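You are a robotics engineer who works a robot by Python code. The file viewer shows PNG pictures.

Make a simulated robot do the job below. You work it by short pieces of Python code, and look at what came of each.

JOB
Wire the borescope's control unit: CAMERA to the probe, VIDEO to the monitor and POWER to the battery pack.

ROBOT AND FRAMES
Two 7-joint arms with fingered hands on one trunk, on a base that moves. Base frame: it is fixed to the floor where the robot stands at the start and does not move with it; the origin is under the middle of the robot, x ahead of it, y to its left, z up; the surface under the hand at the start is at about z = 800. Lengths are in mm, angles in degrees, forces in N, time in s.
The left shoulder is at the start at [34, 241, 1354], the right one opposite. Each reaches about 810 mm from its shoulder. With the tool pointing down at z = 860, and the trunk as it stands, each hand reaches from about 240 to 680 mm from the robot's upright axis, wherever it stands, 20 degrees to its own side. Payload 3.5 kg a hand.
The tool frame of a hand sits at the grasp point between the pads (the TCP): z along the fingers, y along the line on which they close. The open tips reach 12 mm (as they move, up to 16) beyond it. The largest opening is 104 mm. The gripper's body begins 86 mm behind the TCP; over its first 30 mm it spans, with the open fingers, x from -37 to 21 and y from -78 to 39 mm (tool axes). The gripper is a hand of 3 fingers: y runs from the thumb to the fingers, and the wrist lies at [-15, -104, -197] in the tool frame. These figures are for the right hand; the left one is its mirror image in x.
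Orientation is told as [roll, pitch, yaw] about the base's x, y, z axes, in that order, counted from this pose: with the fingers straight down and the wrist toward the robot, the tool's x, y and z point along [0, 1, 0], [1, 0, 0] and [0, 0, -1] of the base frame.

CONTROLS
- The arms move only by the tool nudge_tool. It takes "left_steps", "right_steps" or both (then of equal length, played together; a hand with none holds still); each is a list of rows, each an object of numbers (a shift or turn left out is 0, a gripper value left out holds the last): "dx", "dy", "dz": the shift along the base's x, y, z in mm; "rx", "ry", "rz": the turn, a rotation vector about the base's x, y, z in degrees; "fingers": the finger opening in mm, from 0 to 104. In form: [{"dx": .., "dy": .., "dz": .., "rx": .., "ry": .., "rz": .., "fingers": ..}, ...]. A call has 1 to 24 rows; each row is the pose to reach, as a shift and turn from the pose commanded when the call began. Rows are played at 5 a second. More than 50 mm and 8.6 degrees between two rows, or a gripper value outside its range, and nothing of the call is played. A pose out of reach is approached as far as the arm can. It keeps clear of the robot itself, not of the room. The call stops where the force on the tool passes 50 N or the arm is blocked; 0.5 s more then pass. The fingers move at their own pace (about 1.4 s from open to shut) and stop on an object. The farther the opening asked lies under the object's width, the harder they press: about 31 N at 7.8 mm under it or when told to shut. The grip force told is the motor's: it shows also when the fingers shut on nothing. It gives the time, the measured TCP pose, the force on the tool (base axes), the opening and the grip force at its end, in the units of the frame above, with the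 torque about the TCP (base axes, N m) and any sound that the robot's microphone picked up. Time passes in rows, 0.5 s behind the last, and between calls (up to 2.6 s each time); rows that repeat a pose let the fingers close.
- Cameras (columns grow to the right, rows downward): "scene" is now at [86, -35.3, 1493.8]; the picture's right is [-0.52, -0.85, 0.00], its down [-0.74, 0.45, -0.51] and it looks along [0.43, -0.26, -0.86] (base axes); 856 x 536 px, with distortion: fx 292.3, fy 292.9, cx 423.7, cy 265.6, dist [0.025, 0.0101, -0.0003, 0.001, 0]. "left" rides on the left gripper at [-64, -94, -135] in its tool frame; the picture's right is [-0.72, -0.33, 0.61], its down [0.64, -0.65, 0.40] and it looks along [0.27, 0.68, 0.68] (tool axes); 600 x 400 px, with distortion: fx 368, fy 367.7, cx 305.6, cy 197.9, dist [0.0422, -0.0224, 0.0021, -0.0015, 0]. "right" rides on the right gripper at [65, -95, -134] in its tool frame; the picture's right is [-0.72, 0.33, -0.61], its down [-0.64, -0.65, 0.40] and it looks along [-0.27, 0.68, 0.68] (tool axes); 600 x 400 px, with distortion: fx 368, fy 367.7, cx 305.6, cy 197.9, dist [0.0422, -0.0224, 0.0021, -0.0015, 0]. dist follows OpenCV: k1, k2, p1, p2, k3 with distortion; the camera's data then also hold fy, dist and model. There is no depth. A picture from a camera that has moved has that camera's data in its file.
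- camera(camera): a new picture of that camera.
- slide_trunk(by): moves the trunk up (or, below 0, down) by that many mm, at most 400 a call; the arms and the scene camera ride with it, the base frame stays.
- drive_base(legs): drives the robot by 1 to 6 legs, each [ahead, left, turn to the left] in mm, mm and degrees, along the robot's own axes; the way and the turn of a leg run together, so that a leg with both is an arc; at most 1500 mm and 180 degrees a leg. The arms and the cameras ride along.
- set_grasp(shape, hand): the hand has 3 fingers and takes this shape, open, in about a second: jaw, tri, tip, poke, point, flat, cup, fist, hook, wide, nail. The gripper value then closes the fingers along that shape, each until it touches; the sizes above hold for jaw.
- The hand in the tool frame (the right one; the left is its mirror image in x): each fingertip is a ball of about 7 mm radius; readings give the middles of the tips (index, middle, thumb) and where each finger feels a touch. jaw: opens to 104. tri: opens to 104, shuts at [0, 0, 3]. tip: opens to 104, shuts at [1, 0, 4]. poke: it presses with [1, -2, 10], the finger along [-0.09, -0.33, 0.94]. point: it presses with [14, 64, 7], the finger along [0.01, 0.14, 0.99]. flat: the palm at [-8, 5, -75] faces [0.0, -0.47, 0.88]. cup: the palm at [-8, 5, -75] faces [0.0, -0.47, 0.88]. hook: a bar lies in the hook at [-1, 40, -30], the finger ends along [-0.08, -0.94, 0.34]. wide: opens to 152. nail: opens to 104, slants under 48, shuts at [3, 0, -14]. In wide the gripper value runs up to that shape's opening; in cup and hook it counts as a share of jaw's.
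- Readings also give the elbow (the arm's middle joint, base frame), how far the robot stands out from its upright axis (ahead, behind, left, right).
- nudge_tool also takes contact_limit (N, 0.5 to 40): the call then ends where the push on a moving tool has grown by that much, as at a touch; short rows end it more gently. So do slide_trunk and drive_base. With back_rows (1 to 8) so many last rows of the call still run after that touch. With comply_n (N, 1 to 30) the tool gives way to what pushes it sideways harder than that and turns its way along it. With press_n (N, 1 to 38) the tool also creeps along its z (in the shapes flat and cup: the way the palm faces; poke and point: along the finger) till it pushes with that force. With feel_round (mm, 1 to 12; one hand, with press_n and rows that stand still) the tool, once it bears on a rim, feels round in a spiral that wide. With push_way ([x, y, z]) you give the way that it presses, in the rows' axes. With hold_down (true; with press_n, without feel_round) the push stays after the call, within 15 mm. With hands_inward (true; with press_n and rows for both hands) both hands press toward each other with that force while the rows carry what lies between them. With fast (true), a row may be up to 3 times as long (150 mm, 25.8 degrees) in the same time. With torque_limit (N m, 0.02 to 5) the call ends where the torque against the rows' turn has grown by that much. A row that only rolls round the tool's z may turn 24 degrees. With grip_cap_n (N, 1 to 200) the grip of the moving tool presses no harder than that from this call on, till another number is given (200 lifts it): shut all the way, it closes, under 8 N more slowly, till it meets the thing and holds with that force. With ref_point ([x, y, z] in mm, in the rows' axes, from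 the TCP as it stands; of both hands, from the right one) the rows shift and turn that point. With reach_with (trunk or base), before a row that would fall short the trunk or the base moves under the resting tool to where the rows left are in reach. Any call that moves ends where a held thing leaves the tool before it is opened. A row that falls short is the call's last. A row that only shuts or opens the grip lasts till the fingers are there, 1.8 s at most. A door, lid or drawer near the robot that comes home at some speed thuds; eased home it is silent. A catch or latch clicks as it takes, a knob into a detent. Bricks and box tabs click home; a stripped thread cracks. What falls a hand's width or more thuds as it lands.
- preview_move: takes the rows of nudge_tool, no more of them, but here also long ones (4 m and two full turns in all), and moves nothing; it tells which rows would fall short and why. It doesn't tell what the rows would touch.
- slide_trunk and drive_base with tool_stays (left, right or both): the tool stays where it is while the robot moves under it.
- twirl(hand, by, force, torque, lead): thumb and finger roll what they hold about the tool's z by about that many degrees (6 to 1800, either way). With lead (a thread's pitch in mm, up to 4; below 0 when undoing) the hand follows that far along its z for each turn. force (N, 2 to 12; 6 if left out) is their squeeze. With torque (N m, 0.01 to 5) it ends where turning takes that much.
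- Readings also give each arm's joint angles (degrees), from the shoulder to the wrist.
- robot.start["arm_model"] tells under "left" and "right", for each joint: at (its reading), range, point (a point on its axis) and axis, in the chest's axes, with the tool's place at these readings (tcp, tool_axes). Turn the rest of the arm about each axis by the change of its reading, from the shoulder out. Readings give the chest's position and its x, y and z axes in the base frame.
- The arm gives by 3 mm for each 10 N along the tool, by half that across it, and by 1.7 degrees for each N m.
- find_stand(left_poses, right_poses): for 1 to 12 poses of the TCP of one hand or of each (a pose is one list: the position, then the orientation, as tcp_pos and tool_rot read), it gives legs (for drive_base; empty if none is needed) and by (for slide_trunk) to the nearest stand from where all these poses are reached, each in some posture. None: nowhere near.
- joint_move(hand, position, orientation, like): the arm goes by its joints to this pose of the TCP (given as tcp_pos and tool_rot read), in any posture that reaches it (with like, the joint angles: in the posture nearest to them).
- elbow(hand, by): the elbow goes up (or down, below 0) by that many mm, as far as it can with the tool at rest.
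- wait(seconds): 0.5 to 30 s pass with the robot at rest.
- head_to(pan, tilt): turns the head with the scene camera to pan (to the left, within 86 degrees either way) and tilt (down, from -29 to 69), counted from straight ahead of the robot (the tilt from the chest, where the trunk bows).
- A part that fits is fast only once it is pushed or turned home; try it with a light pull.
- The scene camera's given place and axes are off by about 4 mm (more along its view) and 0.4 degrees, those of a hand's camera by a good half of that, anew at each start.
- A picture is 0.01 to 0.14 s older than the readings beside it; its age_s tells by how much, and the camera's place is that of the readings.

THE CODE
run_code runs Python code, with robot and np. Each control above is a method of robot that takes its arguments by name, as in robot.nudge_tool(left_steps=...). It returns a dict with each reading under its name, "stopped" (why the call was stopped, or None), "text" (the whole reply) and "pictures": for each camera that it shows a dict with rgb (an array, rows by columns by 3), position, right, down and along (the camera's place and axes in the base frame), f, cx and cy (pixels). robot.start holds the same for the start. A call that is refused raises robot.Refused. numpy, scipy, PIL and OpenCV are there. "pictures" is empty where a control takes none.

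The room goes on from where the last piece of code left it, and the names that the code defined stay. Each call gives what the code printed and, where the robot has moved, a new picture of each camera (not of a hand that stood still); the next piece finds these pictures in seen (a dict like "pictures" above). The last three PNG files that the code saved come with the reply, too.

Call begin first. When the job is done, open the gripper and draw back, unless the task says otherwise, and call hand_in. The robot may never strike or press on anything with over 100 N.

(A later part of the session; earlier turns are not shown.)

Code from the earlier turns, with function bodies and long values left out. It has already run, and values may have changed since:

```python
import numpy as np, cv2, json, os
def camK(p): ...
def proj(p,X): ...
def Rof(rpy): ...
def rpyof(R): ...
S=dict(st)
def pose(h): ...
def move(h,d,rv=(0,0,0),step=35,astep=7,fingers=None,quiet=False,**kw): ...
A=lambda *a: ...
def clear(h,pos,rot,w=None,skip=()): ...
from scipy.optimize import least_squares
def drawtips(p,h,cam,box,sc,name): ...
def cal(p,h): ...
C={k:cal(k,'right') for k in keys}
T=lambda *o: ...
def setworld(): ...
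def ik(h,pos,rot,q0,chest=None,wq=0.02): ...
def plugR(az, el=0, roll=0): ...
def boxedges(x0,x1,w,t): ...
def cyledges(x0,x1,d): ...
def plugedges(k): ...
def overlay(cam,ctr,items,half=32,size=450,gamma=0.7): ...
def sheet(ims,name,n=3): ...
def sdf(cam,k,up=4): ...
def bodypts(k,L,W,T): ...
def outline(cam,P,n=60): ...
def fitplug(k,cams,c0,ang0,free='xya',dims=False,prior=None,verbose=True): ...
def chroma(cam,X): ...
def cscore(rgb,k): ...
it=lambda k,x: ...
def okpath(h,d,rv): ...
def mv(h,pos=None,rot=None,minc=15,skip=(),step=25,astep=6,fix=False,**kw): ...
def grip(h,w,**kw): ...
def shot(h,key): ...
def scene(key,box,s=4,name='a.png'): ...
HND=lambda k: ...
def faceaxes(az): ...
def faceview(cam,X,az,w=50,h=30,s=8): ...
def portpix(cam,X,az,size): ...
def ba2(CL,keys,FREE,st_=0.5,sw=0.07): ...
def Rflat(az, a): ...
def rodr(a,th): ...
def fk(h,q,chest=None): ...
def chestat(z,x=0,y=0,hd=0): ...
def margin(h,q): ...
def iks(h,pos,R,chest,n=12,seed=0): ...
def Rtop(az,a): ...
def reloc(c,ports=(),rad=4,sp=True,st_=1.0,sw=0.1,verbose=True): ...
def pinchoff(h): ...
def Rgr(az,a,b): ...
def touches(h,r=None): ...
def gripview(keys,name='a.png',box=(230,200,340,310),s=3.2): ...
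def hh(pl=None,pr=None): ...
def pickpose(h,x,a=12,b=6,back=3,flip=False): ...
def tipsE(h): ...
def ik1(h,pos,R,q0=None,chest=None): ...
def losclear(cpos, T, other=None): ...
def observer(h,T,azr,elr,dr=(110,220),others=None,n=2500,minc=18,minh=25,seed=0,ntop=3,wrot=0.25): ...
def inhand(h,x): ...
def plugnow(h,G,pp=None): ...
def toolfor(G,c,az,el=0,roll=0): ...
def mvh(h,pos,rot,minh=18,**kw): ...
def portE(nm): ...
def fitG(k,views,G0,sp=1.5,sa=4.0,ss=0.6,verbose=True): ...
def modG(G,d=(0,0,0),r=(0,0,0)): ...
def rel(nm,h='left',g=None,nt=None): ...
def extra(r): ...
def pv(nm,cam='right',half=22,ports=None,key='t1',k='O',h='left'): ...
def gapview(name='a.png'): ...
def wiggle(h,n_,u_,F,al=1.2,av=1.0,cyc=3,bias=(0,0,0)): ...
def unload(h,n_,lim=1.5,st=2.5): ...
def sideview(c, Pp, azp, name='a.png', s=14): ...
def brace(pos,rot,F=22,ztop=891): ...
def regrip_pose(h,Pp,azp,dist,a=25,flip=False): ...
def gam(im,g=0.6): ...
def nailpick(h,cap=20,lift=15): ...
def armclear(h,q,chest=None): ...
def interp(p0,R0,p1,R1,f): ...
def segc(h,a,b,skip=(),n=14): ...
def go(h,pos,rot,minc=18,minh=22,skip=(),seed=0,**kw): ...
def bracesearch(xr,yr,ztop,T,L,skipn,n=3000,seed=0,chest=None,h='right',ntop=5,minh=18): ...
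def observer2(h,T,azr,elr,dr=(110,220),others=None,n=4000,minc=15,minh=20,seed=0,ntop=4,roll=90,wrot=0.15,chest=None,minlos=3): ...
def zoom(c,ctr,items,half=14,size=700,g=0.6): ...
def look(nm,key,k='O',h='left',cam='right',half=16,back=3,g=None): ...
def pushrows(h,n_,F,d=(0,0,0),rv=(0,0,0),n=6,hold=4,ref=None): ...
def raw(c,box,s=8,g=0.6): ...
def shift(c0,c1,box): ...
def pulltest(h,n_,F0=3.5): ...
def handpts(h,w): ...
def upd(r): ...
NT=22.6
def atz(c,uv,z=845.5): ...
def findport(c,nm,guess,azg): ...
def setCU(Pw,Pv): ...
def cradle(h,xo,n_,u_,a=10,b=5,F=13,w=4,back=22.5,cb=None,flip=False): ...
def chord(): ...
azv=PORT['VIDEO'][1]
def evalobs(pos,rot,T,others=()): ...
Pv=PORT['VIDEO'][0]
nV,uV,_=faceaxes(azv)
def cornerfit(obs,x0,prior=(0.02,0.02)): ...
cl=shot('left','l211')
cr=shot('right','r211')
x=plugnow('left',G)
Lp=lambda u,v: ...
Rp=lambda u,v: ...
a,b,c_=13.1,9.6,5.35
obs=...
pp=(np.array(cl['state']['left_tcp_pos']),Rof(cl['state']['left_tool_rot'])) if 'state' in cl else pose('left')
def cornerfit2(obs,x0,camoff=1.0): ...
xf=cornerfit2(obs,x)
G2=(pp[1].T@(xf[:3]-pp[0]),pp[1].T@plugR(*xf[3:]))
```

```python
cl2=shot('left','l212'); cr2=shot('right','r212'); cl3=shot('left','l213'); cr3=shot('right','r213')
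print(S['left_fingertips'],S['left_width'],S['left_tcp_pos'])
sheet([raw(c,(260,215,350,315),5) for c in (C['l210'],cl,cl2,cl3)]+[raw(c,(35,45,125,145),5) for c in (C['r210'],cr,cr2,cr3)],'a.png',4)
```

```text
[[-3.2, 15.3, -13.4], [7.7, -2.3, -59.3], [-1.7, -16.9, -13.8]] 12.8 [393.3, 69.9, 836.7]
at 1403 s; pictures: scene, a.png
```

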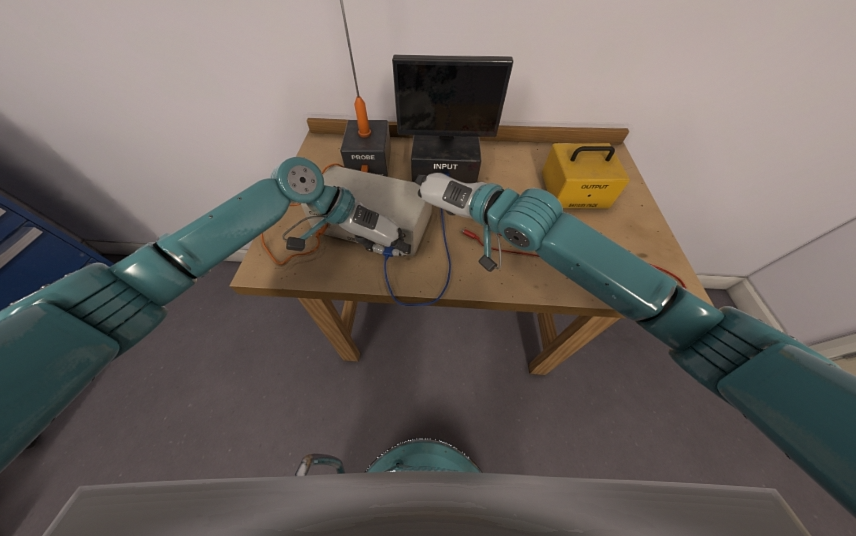

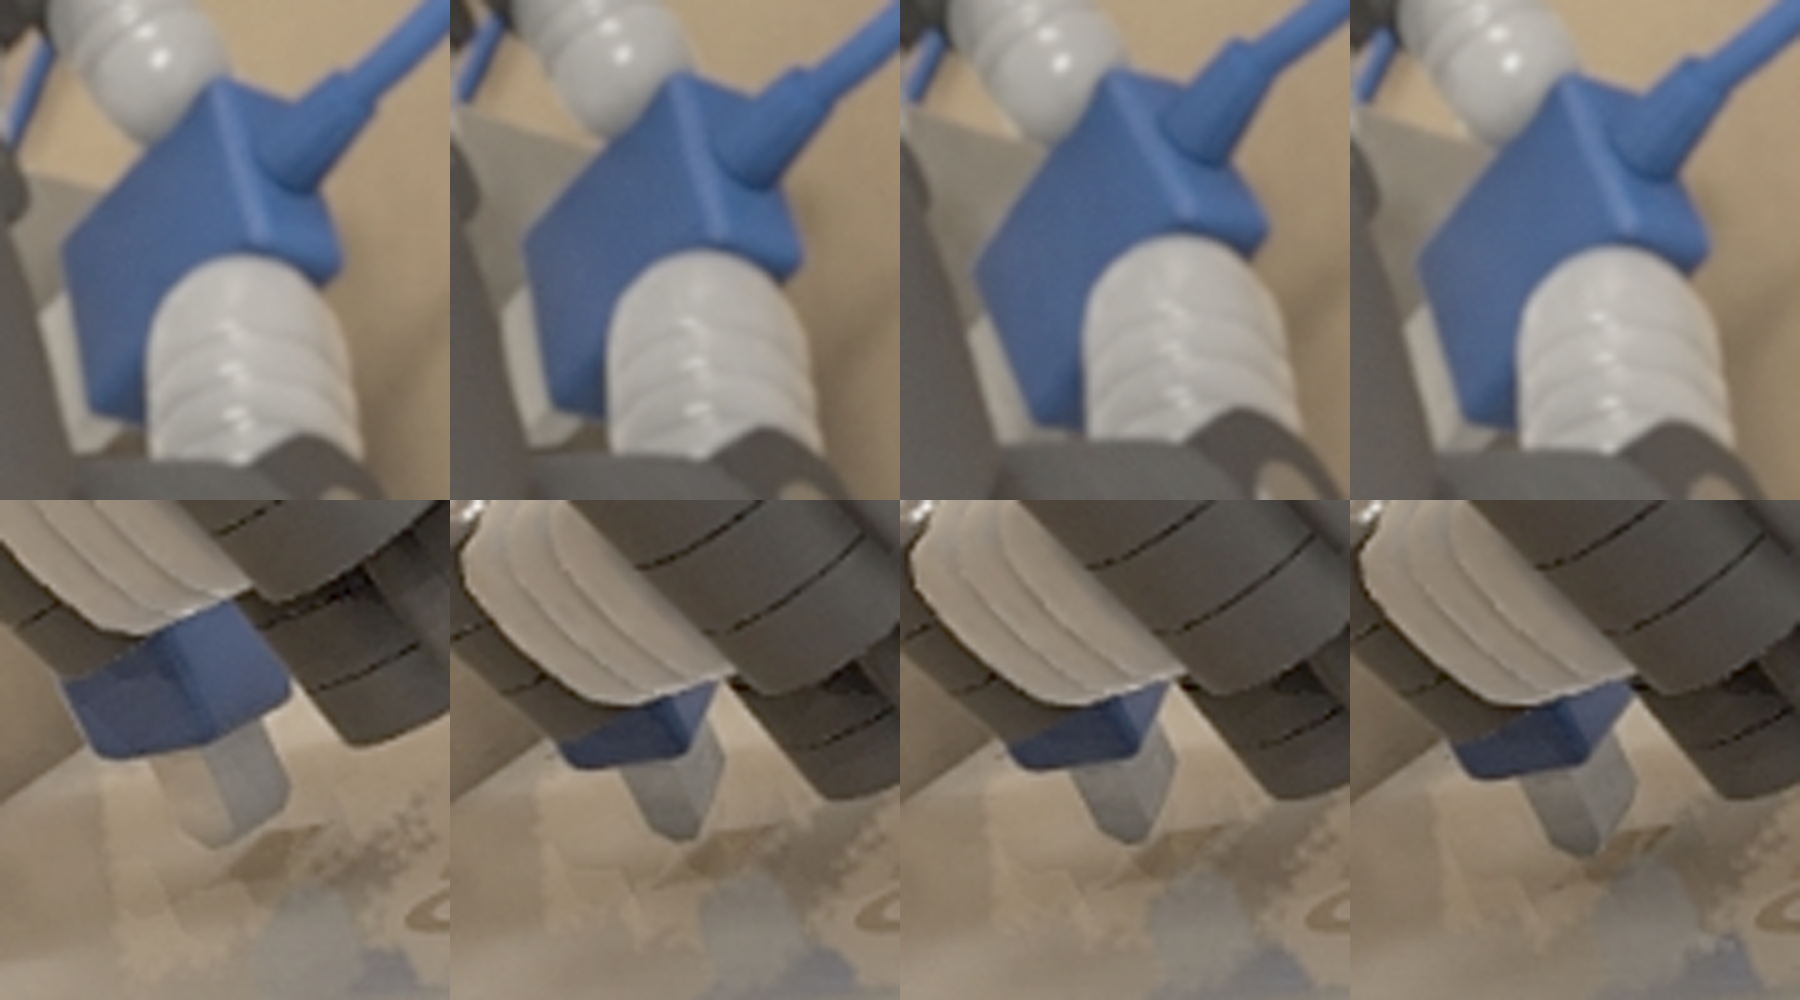

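```python
grip('left',0,grip_cap_n=14); upd(robot.wait(seconds=1))
ims=[];ims2=[]
for i in range(4):
    a_=shot('left','l214_%d'%i); b_=shot('right','r214_%d'%i); print(S['left_fingertips'],S['left_touch'],S['left_width'],S['left_gripper_force'])
    ims.append(raw(a_,(260,215,350,315),5)); ims2.append(raw(b_,(35,45,125,145),5))
sheet(ims+ims2,'a.png',4)
```

```text
left t 1404.0 pos [393.3, 69.9, 836.7] rot [13.4, -6.3, -104.0] F [-0.6, -0.1, 0.1] M [0.0, -0.01, 0.02] w 12.8 g 14.4 stop None
   tips [[-3.9, 15.1, -11.2], [7.7, -2.3, -59.3], [-1.3, -15.8, -14.8]] [[-1.9, 11.5, -10.7], None, [2.2, -10.0, -9.4]]
[[-3.9, 15.1, -11.2], [7.7, -2.3, -59.3], [-3.7, -17.1, -15.4]] [[-2.1, 10.9, -10.4], None, [-0.8, -10.9, -8.5]] 13.5 14.2
[[-3.8, 15.5, -12.8], [7.7, -2.3, -59.3], [-3.7, -17.1, -15.4]] [[-2.3, 9.2, -10.9], None, [-0.6, -11.4, -8.3]] 13.5 14.1
[[-3.8, 15.5, -12.8], [7.7, -2.3, -59.3], [-3.7, -17.1, -15.4]] [[-2.0, 9.8, -10.8], None, [-0.9, -11.4, -8.5]] 13.5 14.3
[[-3.8, 15.5, -12.8], [7.7, -2.3, -59.3], [-3.7, -17.1, -15.4]] [[-1.9, 10.0, -11.1], None, [-0.7, -10.9, -9.0]] 13.5 14.1
at 1409 s; pictures: scene, a.png
```

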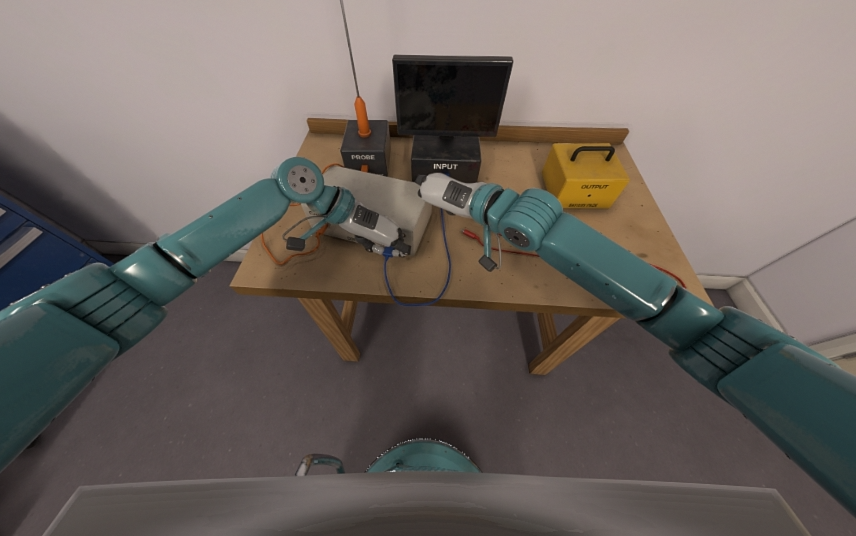

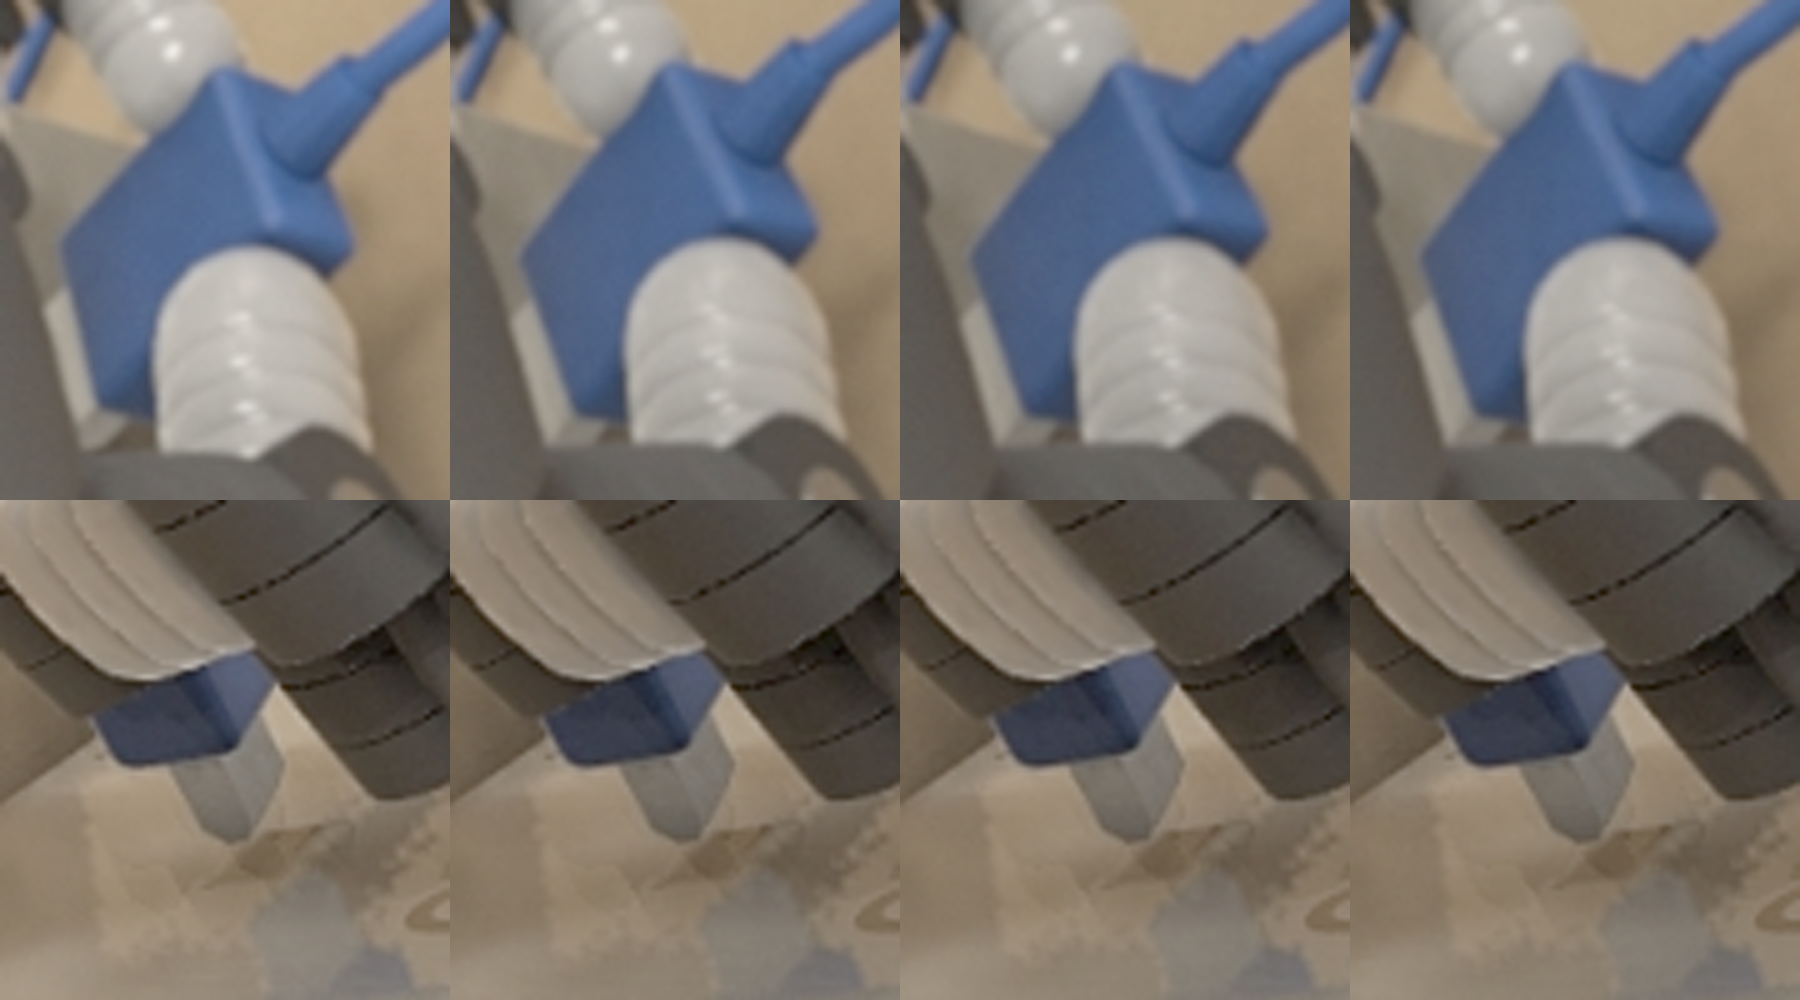

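```python
cl,cr=a_,b_
Lp=lambda u,v:A(260+(u+.5)/5-.5,215+(v+.5)/5-.5); Rp=lambda u,v:A(35+(u+.5)/5-.5,45+(v+.5)/5-.5)
obs=[(cl,(-a,-b,c_),Lp(217,63)),(cl,(-a,b,c_),Lp(288,218)),(cl,(-a,b,-c_),Lp(368,232)),(cl,(a,-b,c_),Lp(71,257)),(cl,(a,b,c_),Lp(128,415)),
     (cr,(a,-b,c_),Rp(237,250)),(cr,(a,-b,-c_),Rp(117,268)),(cr,(a,b,c_),Rp(276,182)),
     (cr,(22.5,-7,2.3),Rp(248,338)),(cr,(22.5,7,2.3),Rp(284,265))]
xf=cornerfit2(obs,x); print(xf)
G2=inhand('left',xf); print(G2[0]); rel('VIDEO',g=G2)
sheet([overlay(cl,Pv-18*nV,it('B',xf)+portE('VIDEO'),half=28,size=600),overlay(cr,Pv-4*nV,it('B',xf)+portE('VIDEO'),half=16,size=600)],'a.png',2)
```

```text
res [[-0.8, 1.1], [-0.3, -0.8], [0.8, 0.5], [-0.6, 0.4], [-0.4, -0.5], [-0.5, -0.4], [-0.7, 0.1], [0.2, -2.1], [0.9, -0.7], [-0.7, 2.5]] off [0.83 0.56 0.27 0.49]
[393.43  70.31 844.33 -10.3    0.49  -4.81]
[ 1.79  0.41 -7.42]
   tip in/left/up [-4.05  1.12 -0.97] daz,el,roll [ 6.82  0.49 -4.81] F in/left/up [ 0.19  0.06 -0.4 ]
at 1409 s; pictures: a.png
```

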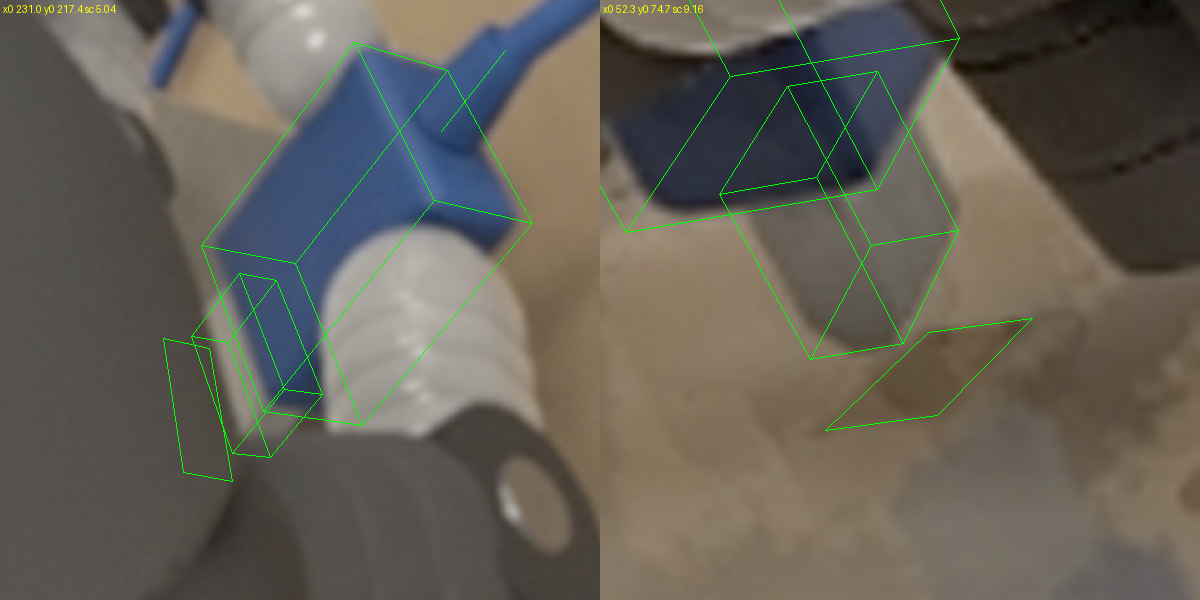

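```python
G=(A(1.7,0.0,-7.8),G2[1])
tp=toolfor(G,Pv-(NT+2.0)*nV,azv); print(rpyof(tp[1]),clear('left',*tp),clear('left',tp[0]+11*nV,tp[1])['cu'])
mvh('left',*tp,step=2,astep=2,skip=('cu',),contact_limit=3,fix=True)
upd(robot.wait(seconds=1))
cl=shot('left','l215'); cr=shot('right','r215'); x=plugnow('left',G); rel('VIDEO'); print(S['left_touch'],S['left_fingertips'],S['left_gripper_force'])
def dual(x=None):
    x=plugnow('left',G) if x is None else x
    sheet([overlay(cl,Pv-18*nV,it('B',x)+portE('VIDEO'),half=28,size=600),overlay(cr,Pv-4*nV,it('B',x)+portE('VIDEO'),half=16,size=600),overlay(cl,Pv-18*nV,[],half=28,size=600),overlay(cr,Pv-4*nV,[],half=16,size=600)],'b.png',2)
dual()
```

```text
[  12.61   -1.53 -110.74] {'table': 42.3, 'cu': 13.5, 'mon': 227.2, 'screen': 263.7, 'probe': 237.9, 'rod': 252.5, 'bat': 384.5} 2.5
left t 1411.6 pos [396.3, 72.3, 837.5] rot [12.5, -1.3, -110.9] F [-0.2, -0.1, 0.4] M [-0.03, -0.01, 0.03] w 13.5 g 14.3 stop None
   q [62.5, 25.8, -59.5, 76.9, 89.6, -71.0, -78.5] {}
   tip in/left/up [-1.77  1.41  0.04] daz,el,roll [-0.16 -0.09  0.24] F in/left/up [ 0.6  -0.24 -0.2 ]
[[-2.2, 10.3, -10.9], None, [-0.6, -10.8, -8.6]] [[-3.8, 15.5, -12.8], [7.7, -2.3, -59.3], [-3.7, -17.1, -15.4]] 14.6
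at 1414 s; pictures: scene, left, b.png
```

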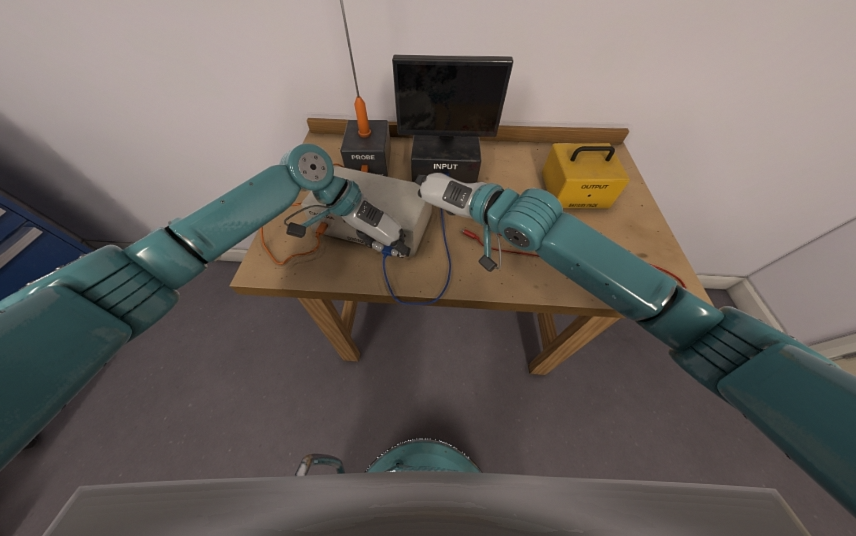

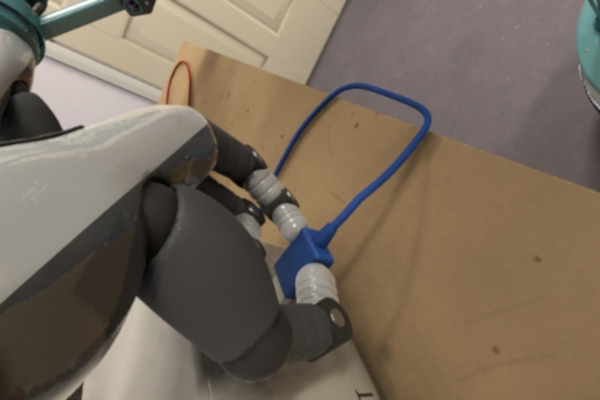

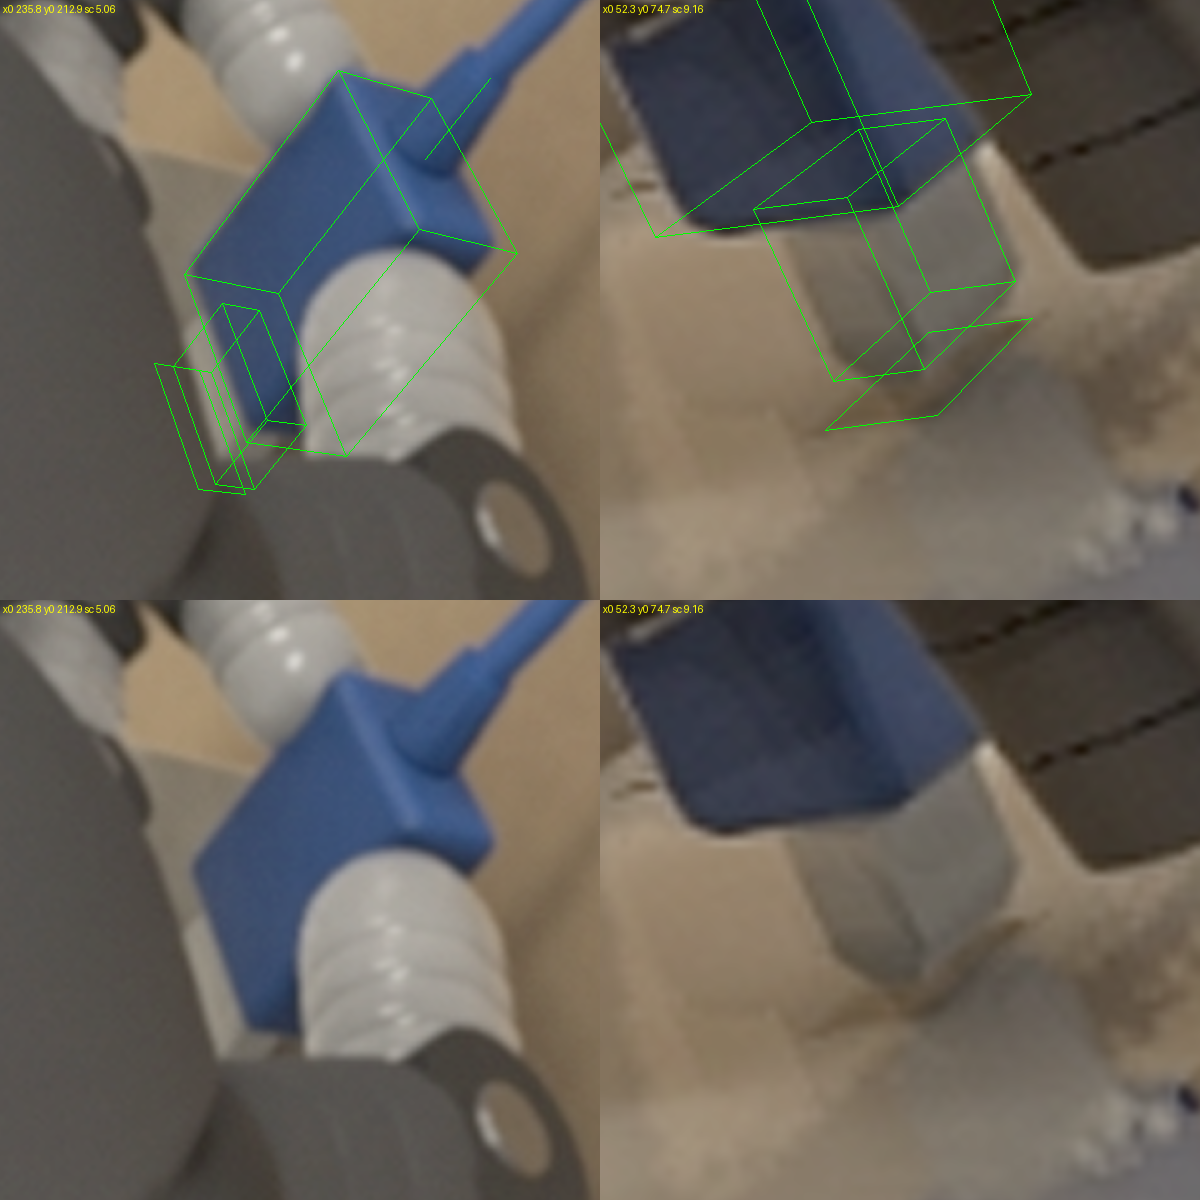

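```python
move('left',1.4*uV+A(0,0,-0.3),step=1)
r=move('left',8*nV,step=0.7,contact_limit=4); upd(robot.wait(seconds=0.5)); rel('VIDEO')
cl=shot('left','l216'); cr=shot('right','r216'); dual(); print(S['left_touch'],S['left_fingertips'],S['left_gripper_force'])
```

```text
left t 1414.2 pos [395.3, 70.1, 837.4] rot [12.6, -1.3, -110.9] F [-0.4, 0.3, -0.2] M [-0.03, -0.02, 0.0] w 13.5 g 13.5 stop None
left t 1416.7 pos [398.5, 69.7, 836.3] rot [12.6, -1.4, -110.9] F [-1.3, -0.6, 0.3] M [-0.01, 0.0, -0.01] w 14.2 g 13.4 stop stopped in row 10 (left hand): the force on the tool changed by as much as was asked; the commanded pose now lies on the row's line, as far along as the tool got
   tip in/left/up [ 2.59  0.15 -0.06] daz,el,roll [-0.16 -0.1   0.14] F in/left/up [-3.    1.59 -0.5 ]
[[0.2, 8.8, -10.9], None, [-1.2, -11.6, -9.5]] [[-2.8, 14.6, -13.1], [7.7, -2.3, -59.3], [-3.3, -17.1, -13.8]] 13.9
at 1418 s; pictures: scene, b.png
```

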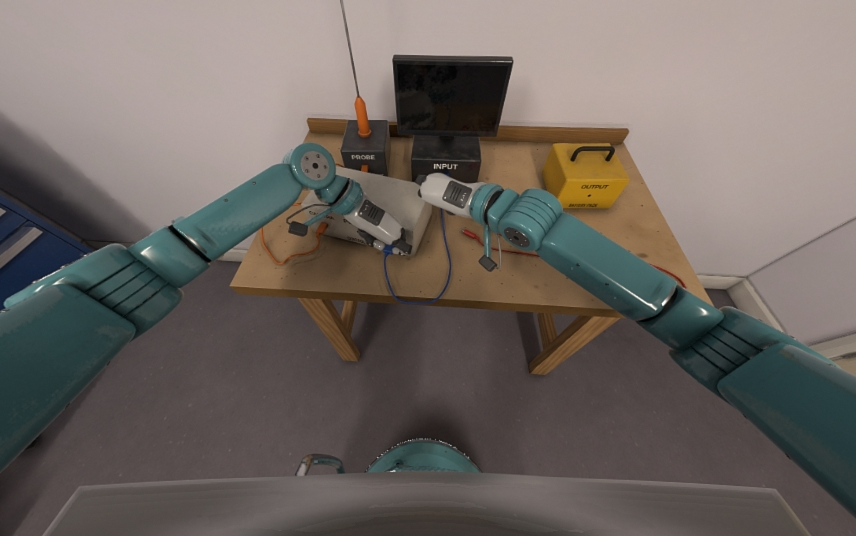

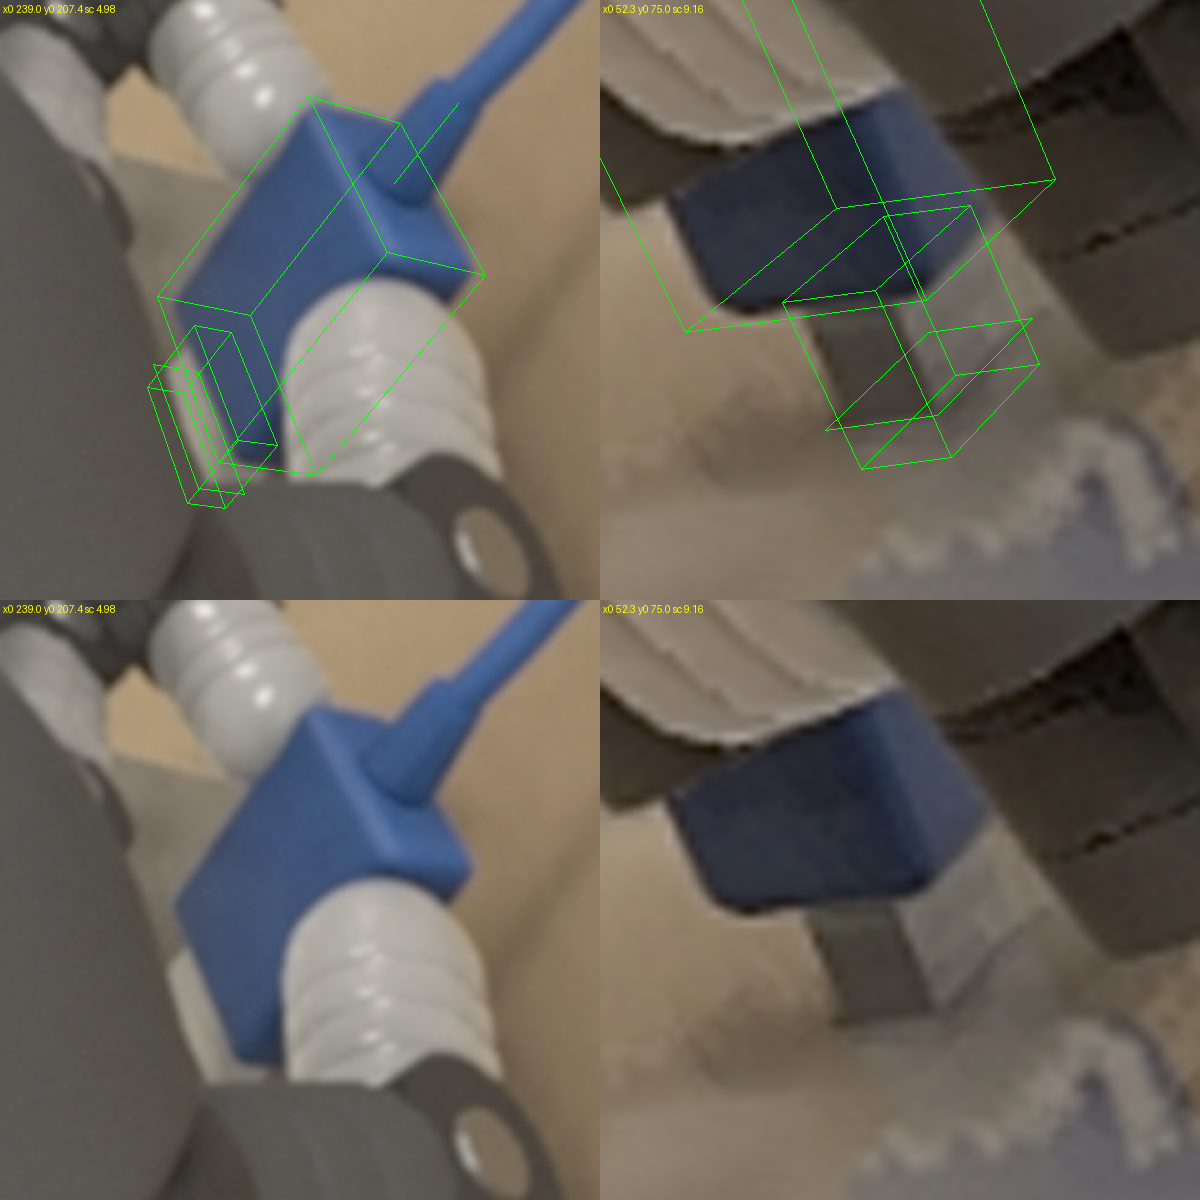

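```python
r=wiggle('left',nV,uV,7,al=1.0,av=0.8,cyc=3,bias=-0.8*uV); rel('VIDEO')
cl=shot('left','l217'); cr=shot('right','r217'); dual(); print(S['left_touch'],S['left_fingertips'],S['left_gripper_force'])
```

```text
left t 1422.6 pos [400.7, 68.9, 836.1] rot [12.5, -1.4, -111.0] F [-7.9, 2.3, 0.3] M [-0.04, -0.07, 0.0] w 14.6 g 14.4 stop None
   | stops so far: 1
   tip in/left/up [ 3.46 -0.67 -1.46] daz,el,roll [-0.26 -0.1   0.14] F in/left/up [-8.23 -0.13  0.3 ]
[[-0.2, 9.4, -9.7], None, [0.3, -12.9, -9.9]] [[-2.8, 14.6, -13.1], [7.7, -2.3, -59.3], [-3.4, -16.6, -14.9]] 14.2
at 1424 s; pictures: scene, b.png
```

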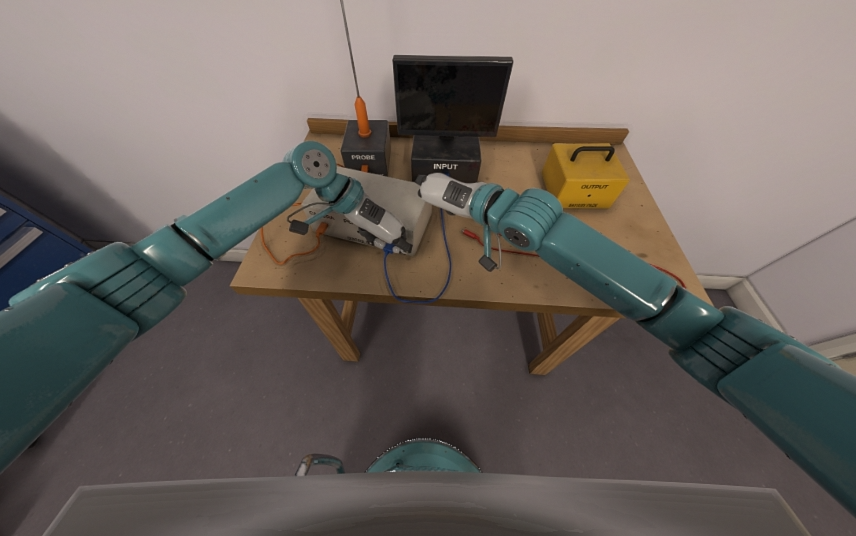

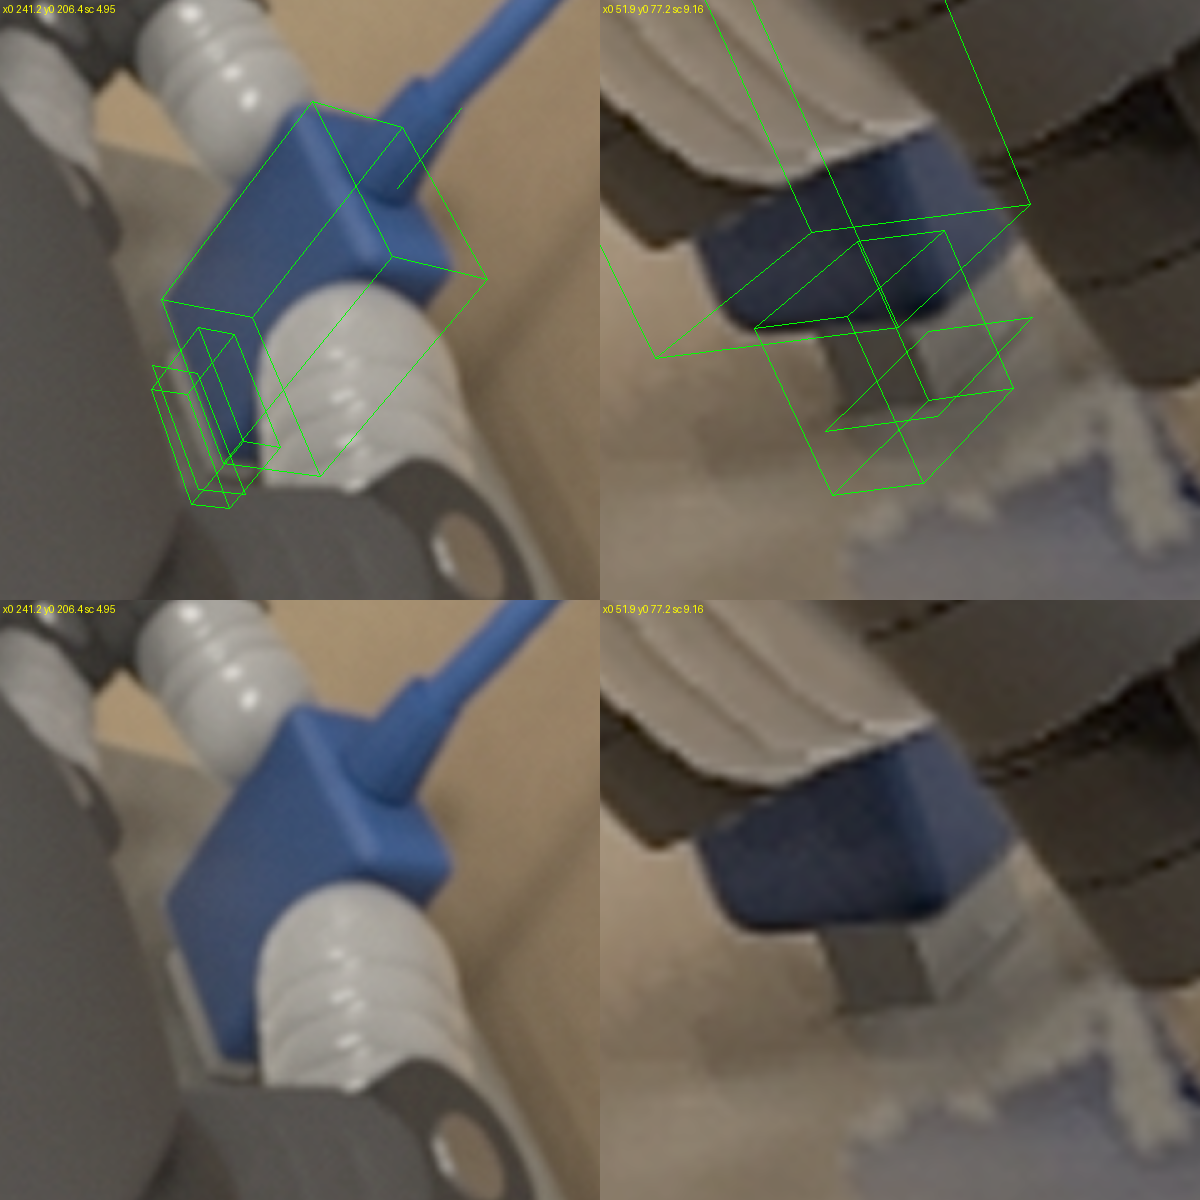

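```python
grip('left',0,grip_cap_n=24)
r=wiggle('left',nV,uV,12,al=1.0,av=0.8,cyc=3,bias=-0.3*uV); rel('VIDEO')
cl=shot('left','l218'); cr=shot('right','r218'); dual(); print(S['left_touch'],S['left_fingertips'],S['left_gripper_force'])
```

```text
left t 1424.5 pos [400.8, 70.5, 836.3] rot [12.4, -1.4, -111.1] F [-7.4, 4.4, 0.3] M [-0.02, -0.03, 0.07] w 13.1 g 24.3 stop None
   tips [[-2.8, 14.6, -13.1], [7.7, -2.3, -59.3], [-1.3, -17.2, -14.3]] [[1.2, 9.2, -8.8], None, [1.1, -13.2, -11.0]]
left t 1429.3 pos [405.8, 68.6, 837.2] rot [12.4, -1.4, -111.2] F [-9.7, 2.0, 1.2] M [-0.01, -0.08, 0.02] w 13.4 g 23.9 stop None
   | heard: snap | stops so far: 1
   tip in/left/up [ 8.44  0.46 -0.4 ] daz,el,roll [-0.46 -0.2   0.15] F in/left/up [-9.86 -0.94  1.2 ]
[[0.2, 9.4, -8.9], None, [-0.2, -12.0, -10.0]] [[-2.8, 14.6, -13.1], [7.7, -2.3, -59.3], [-2.5, -17.2, -13.6]] 24.0
at 1430 s; pictures: scene, left, b.png
```

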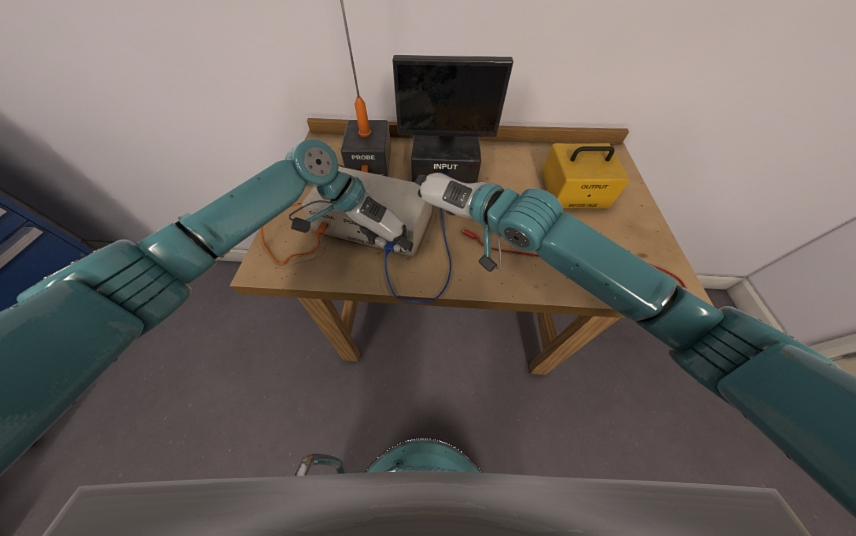

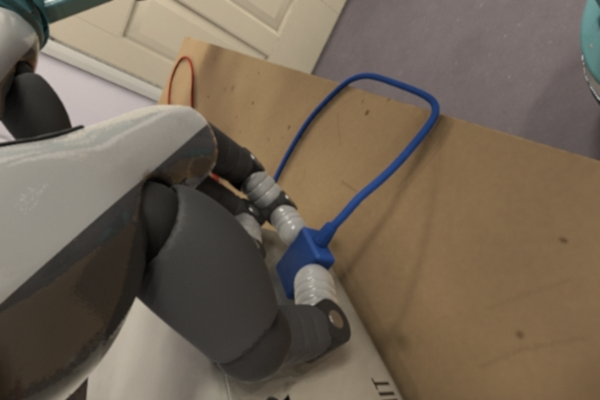

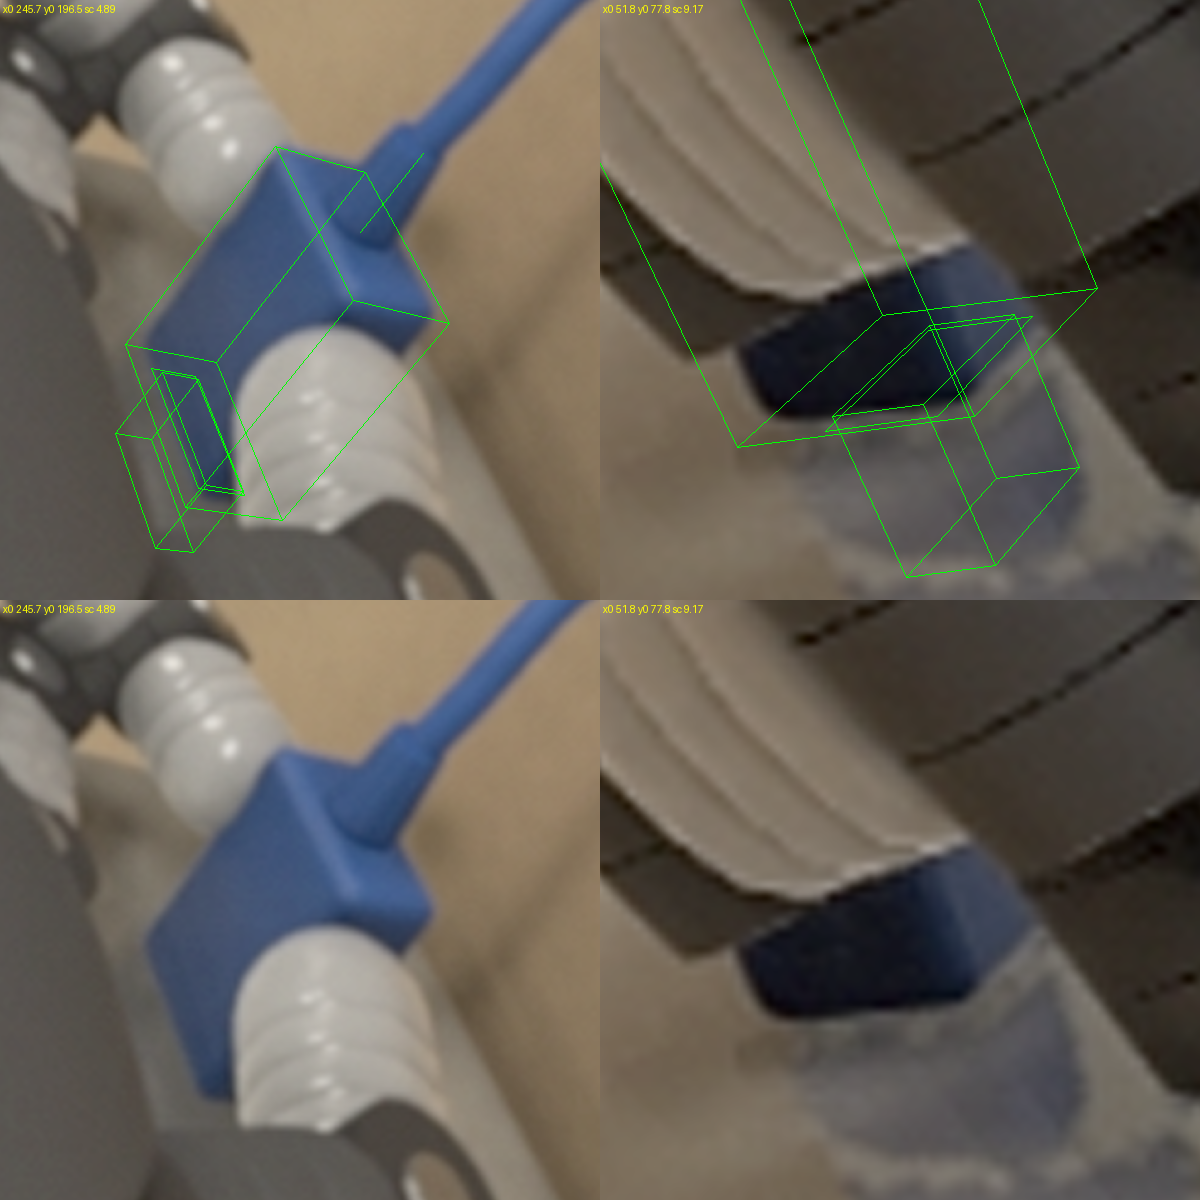

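```python
r=wiggle('left',nV,uV,14,al=0.7,av=0.6,cyc=2); rel('VIDEO')
c1=shot('right','r219')
unload('left',nV); rel('VIDEO'); c2=shot('right','r220')
F=pulltest('left',nV); rel('VIDEO'); c3=shot('right','r221')
pushrows('left',nV,10,n=2,hold=10); rel('VIDEO'); c4=shot('right','r222')
sheet([overlay(c,Pv,[],half=13,size=450) for c in (c1,c2,c3,c4)],'a.png',4)
```

```text
left t 1433.5 pos [408.7, 66.1, 836.7] rot [12.4, -1.4, -111.3] F [-12.5, 2.6, 0.0] M [-0.04, -0.12, 0.04] w 13.3 g 23.8 stop None
   | stops so far: 1
   tip in/left/up [11.95 -1.11 -0.9 ] daz,el,roll [-0.56 -0.2   0.15] F in/left/up [-12.71  -1.19   0.  ]
left t 1437.9 pos [405.7, 68.2, 836.9] rot [12.6, -1.3, -110.8] F [1.1, 1.2, -0.8] M [-0.04, 0.0, 0.13] w 12.7 g 24.0 stop None
   tip in/left/up [ 8.43  0.2  -0.62] daz,el,roll [-0.06  0.01  0.23] F in/left/up [ 0.7   1.47 -0.8 ]
pull 0.2; pull 2.8; pull 5.1; 
   tip in/left/up [ 7.67  0.28 -0.52] daz,el,roll [-0.06  0.01  0.23] F in/left/up [ 5.13  1.69 -2.8 ]
left t 1444.3 pos [408.1, 65.8, 836.3] rot [12.3, -1.4, -111.1] F [-9.1, 4.2, 1.5] M [-0.04, -0.1, 0.03] w 13.4 g 24.2 stop None
   | stops so far: 1
   tip in/left/up [11.47 -1.5  -1.34] daz,el,roll [-0.37 -0.3   0.15] F in/left/up [-9.93  1.34  1.5 ]
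at 1445 s; pictures: scene, a.png
```

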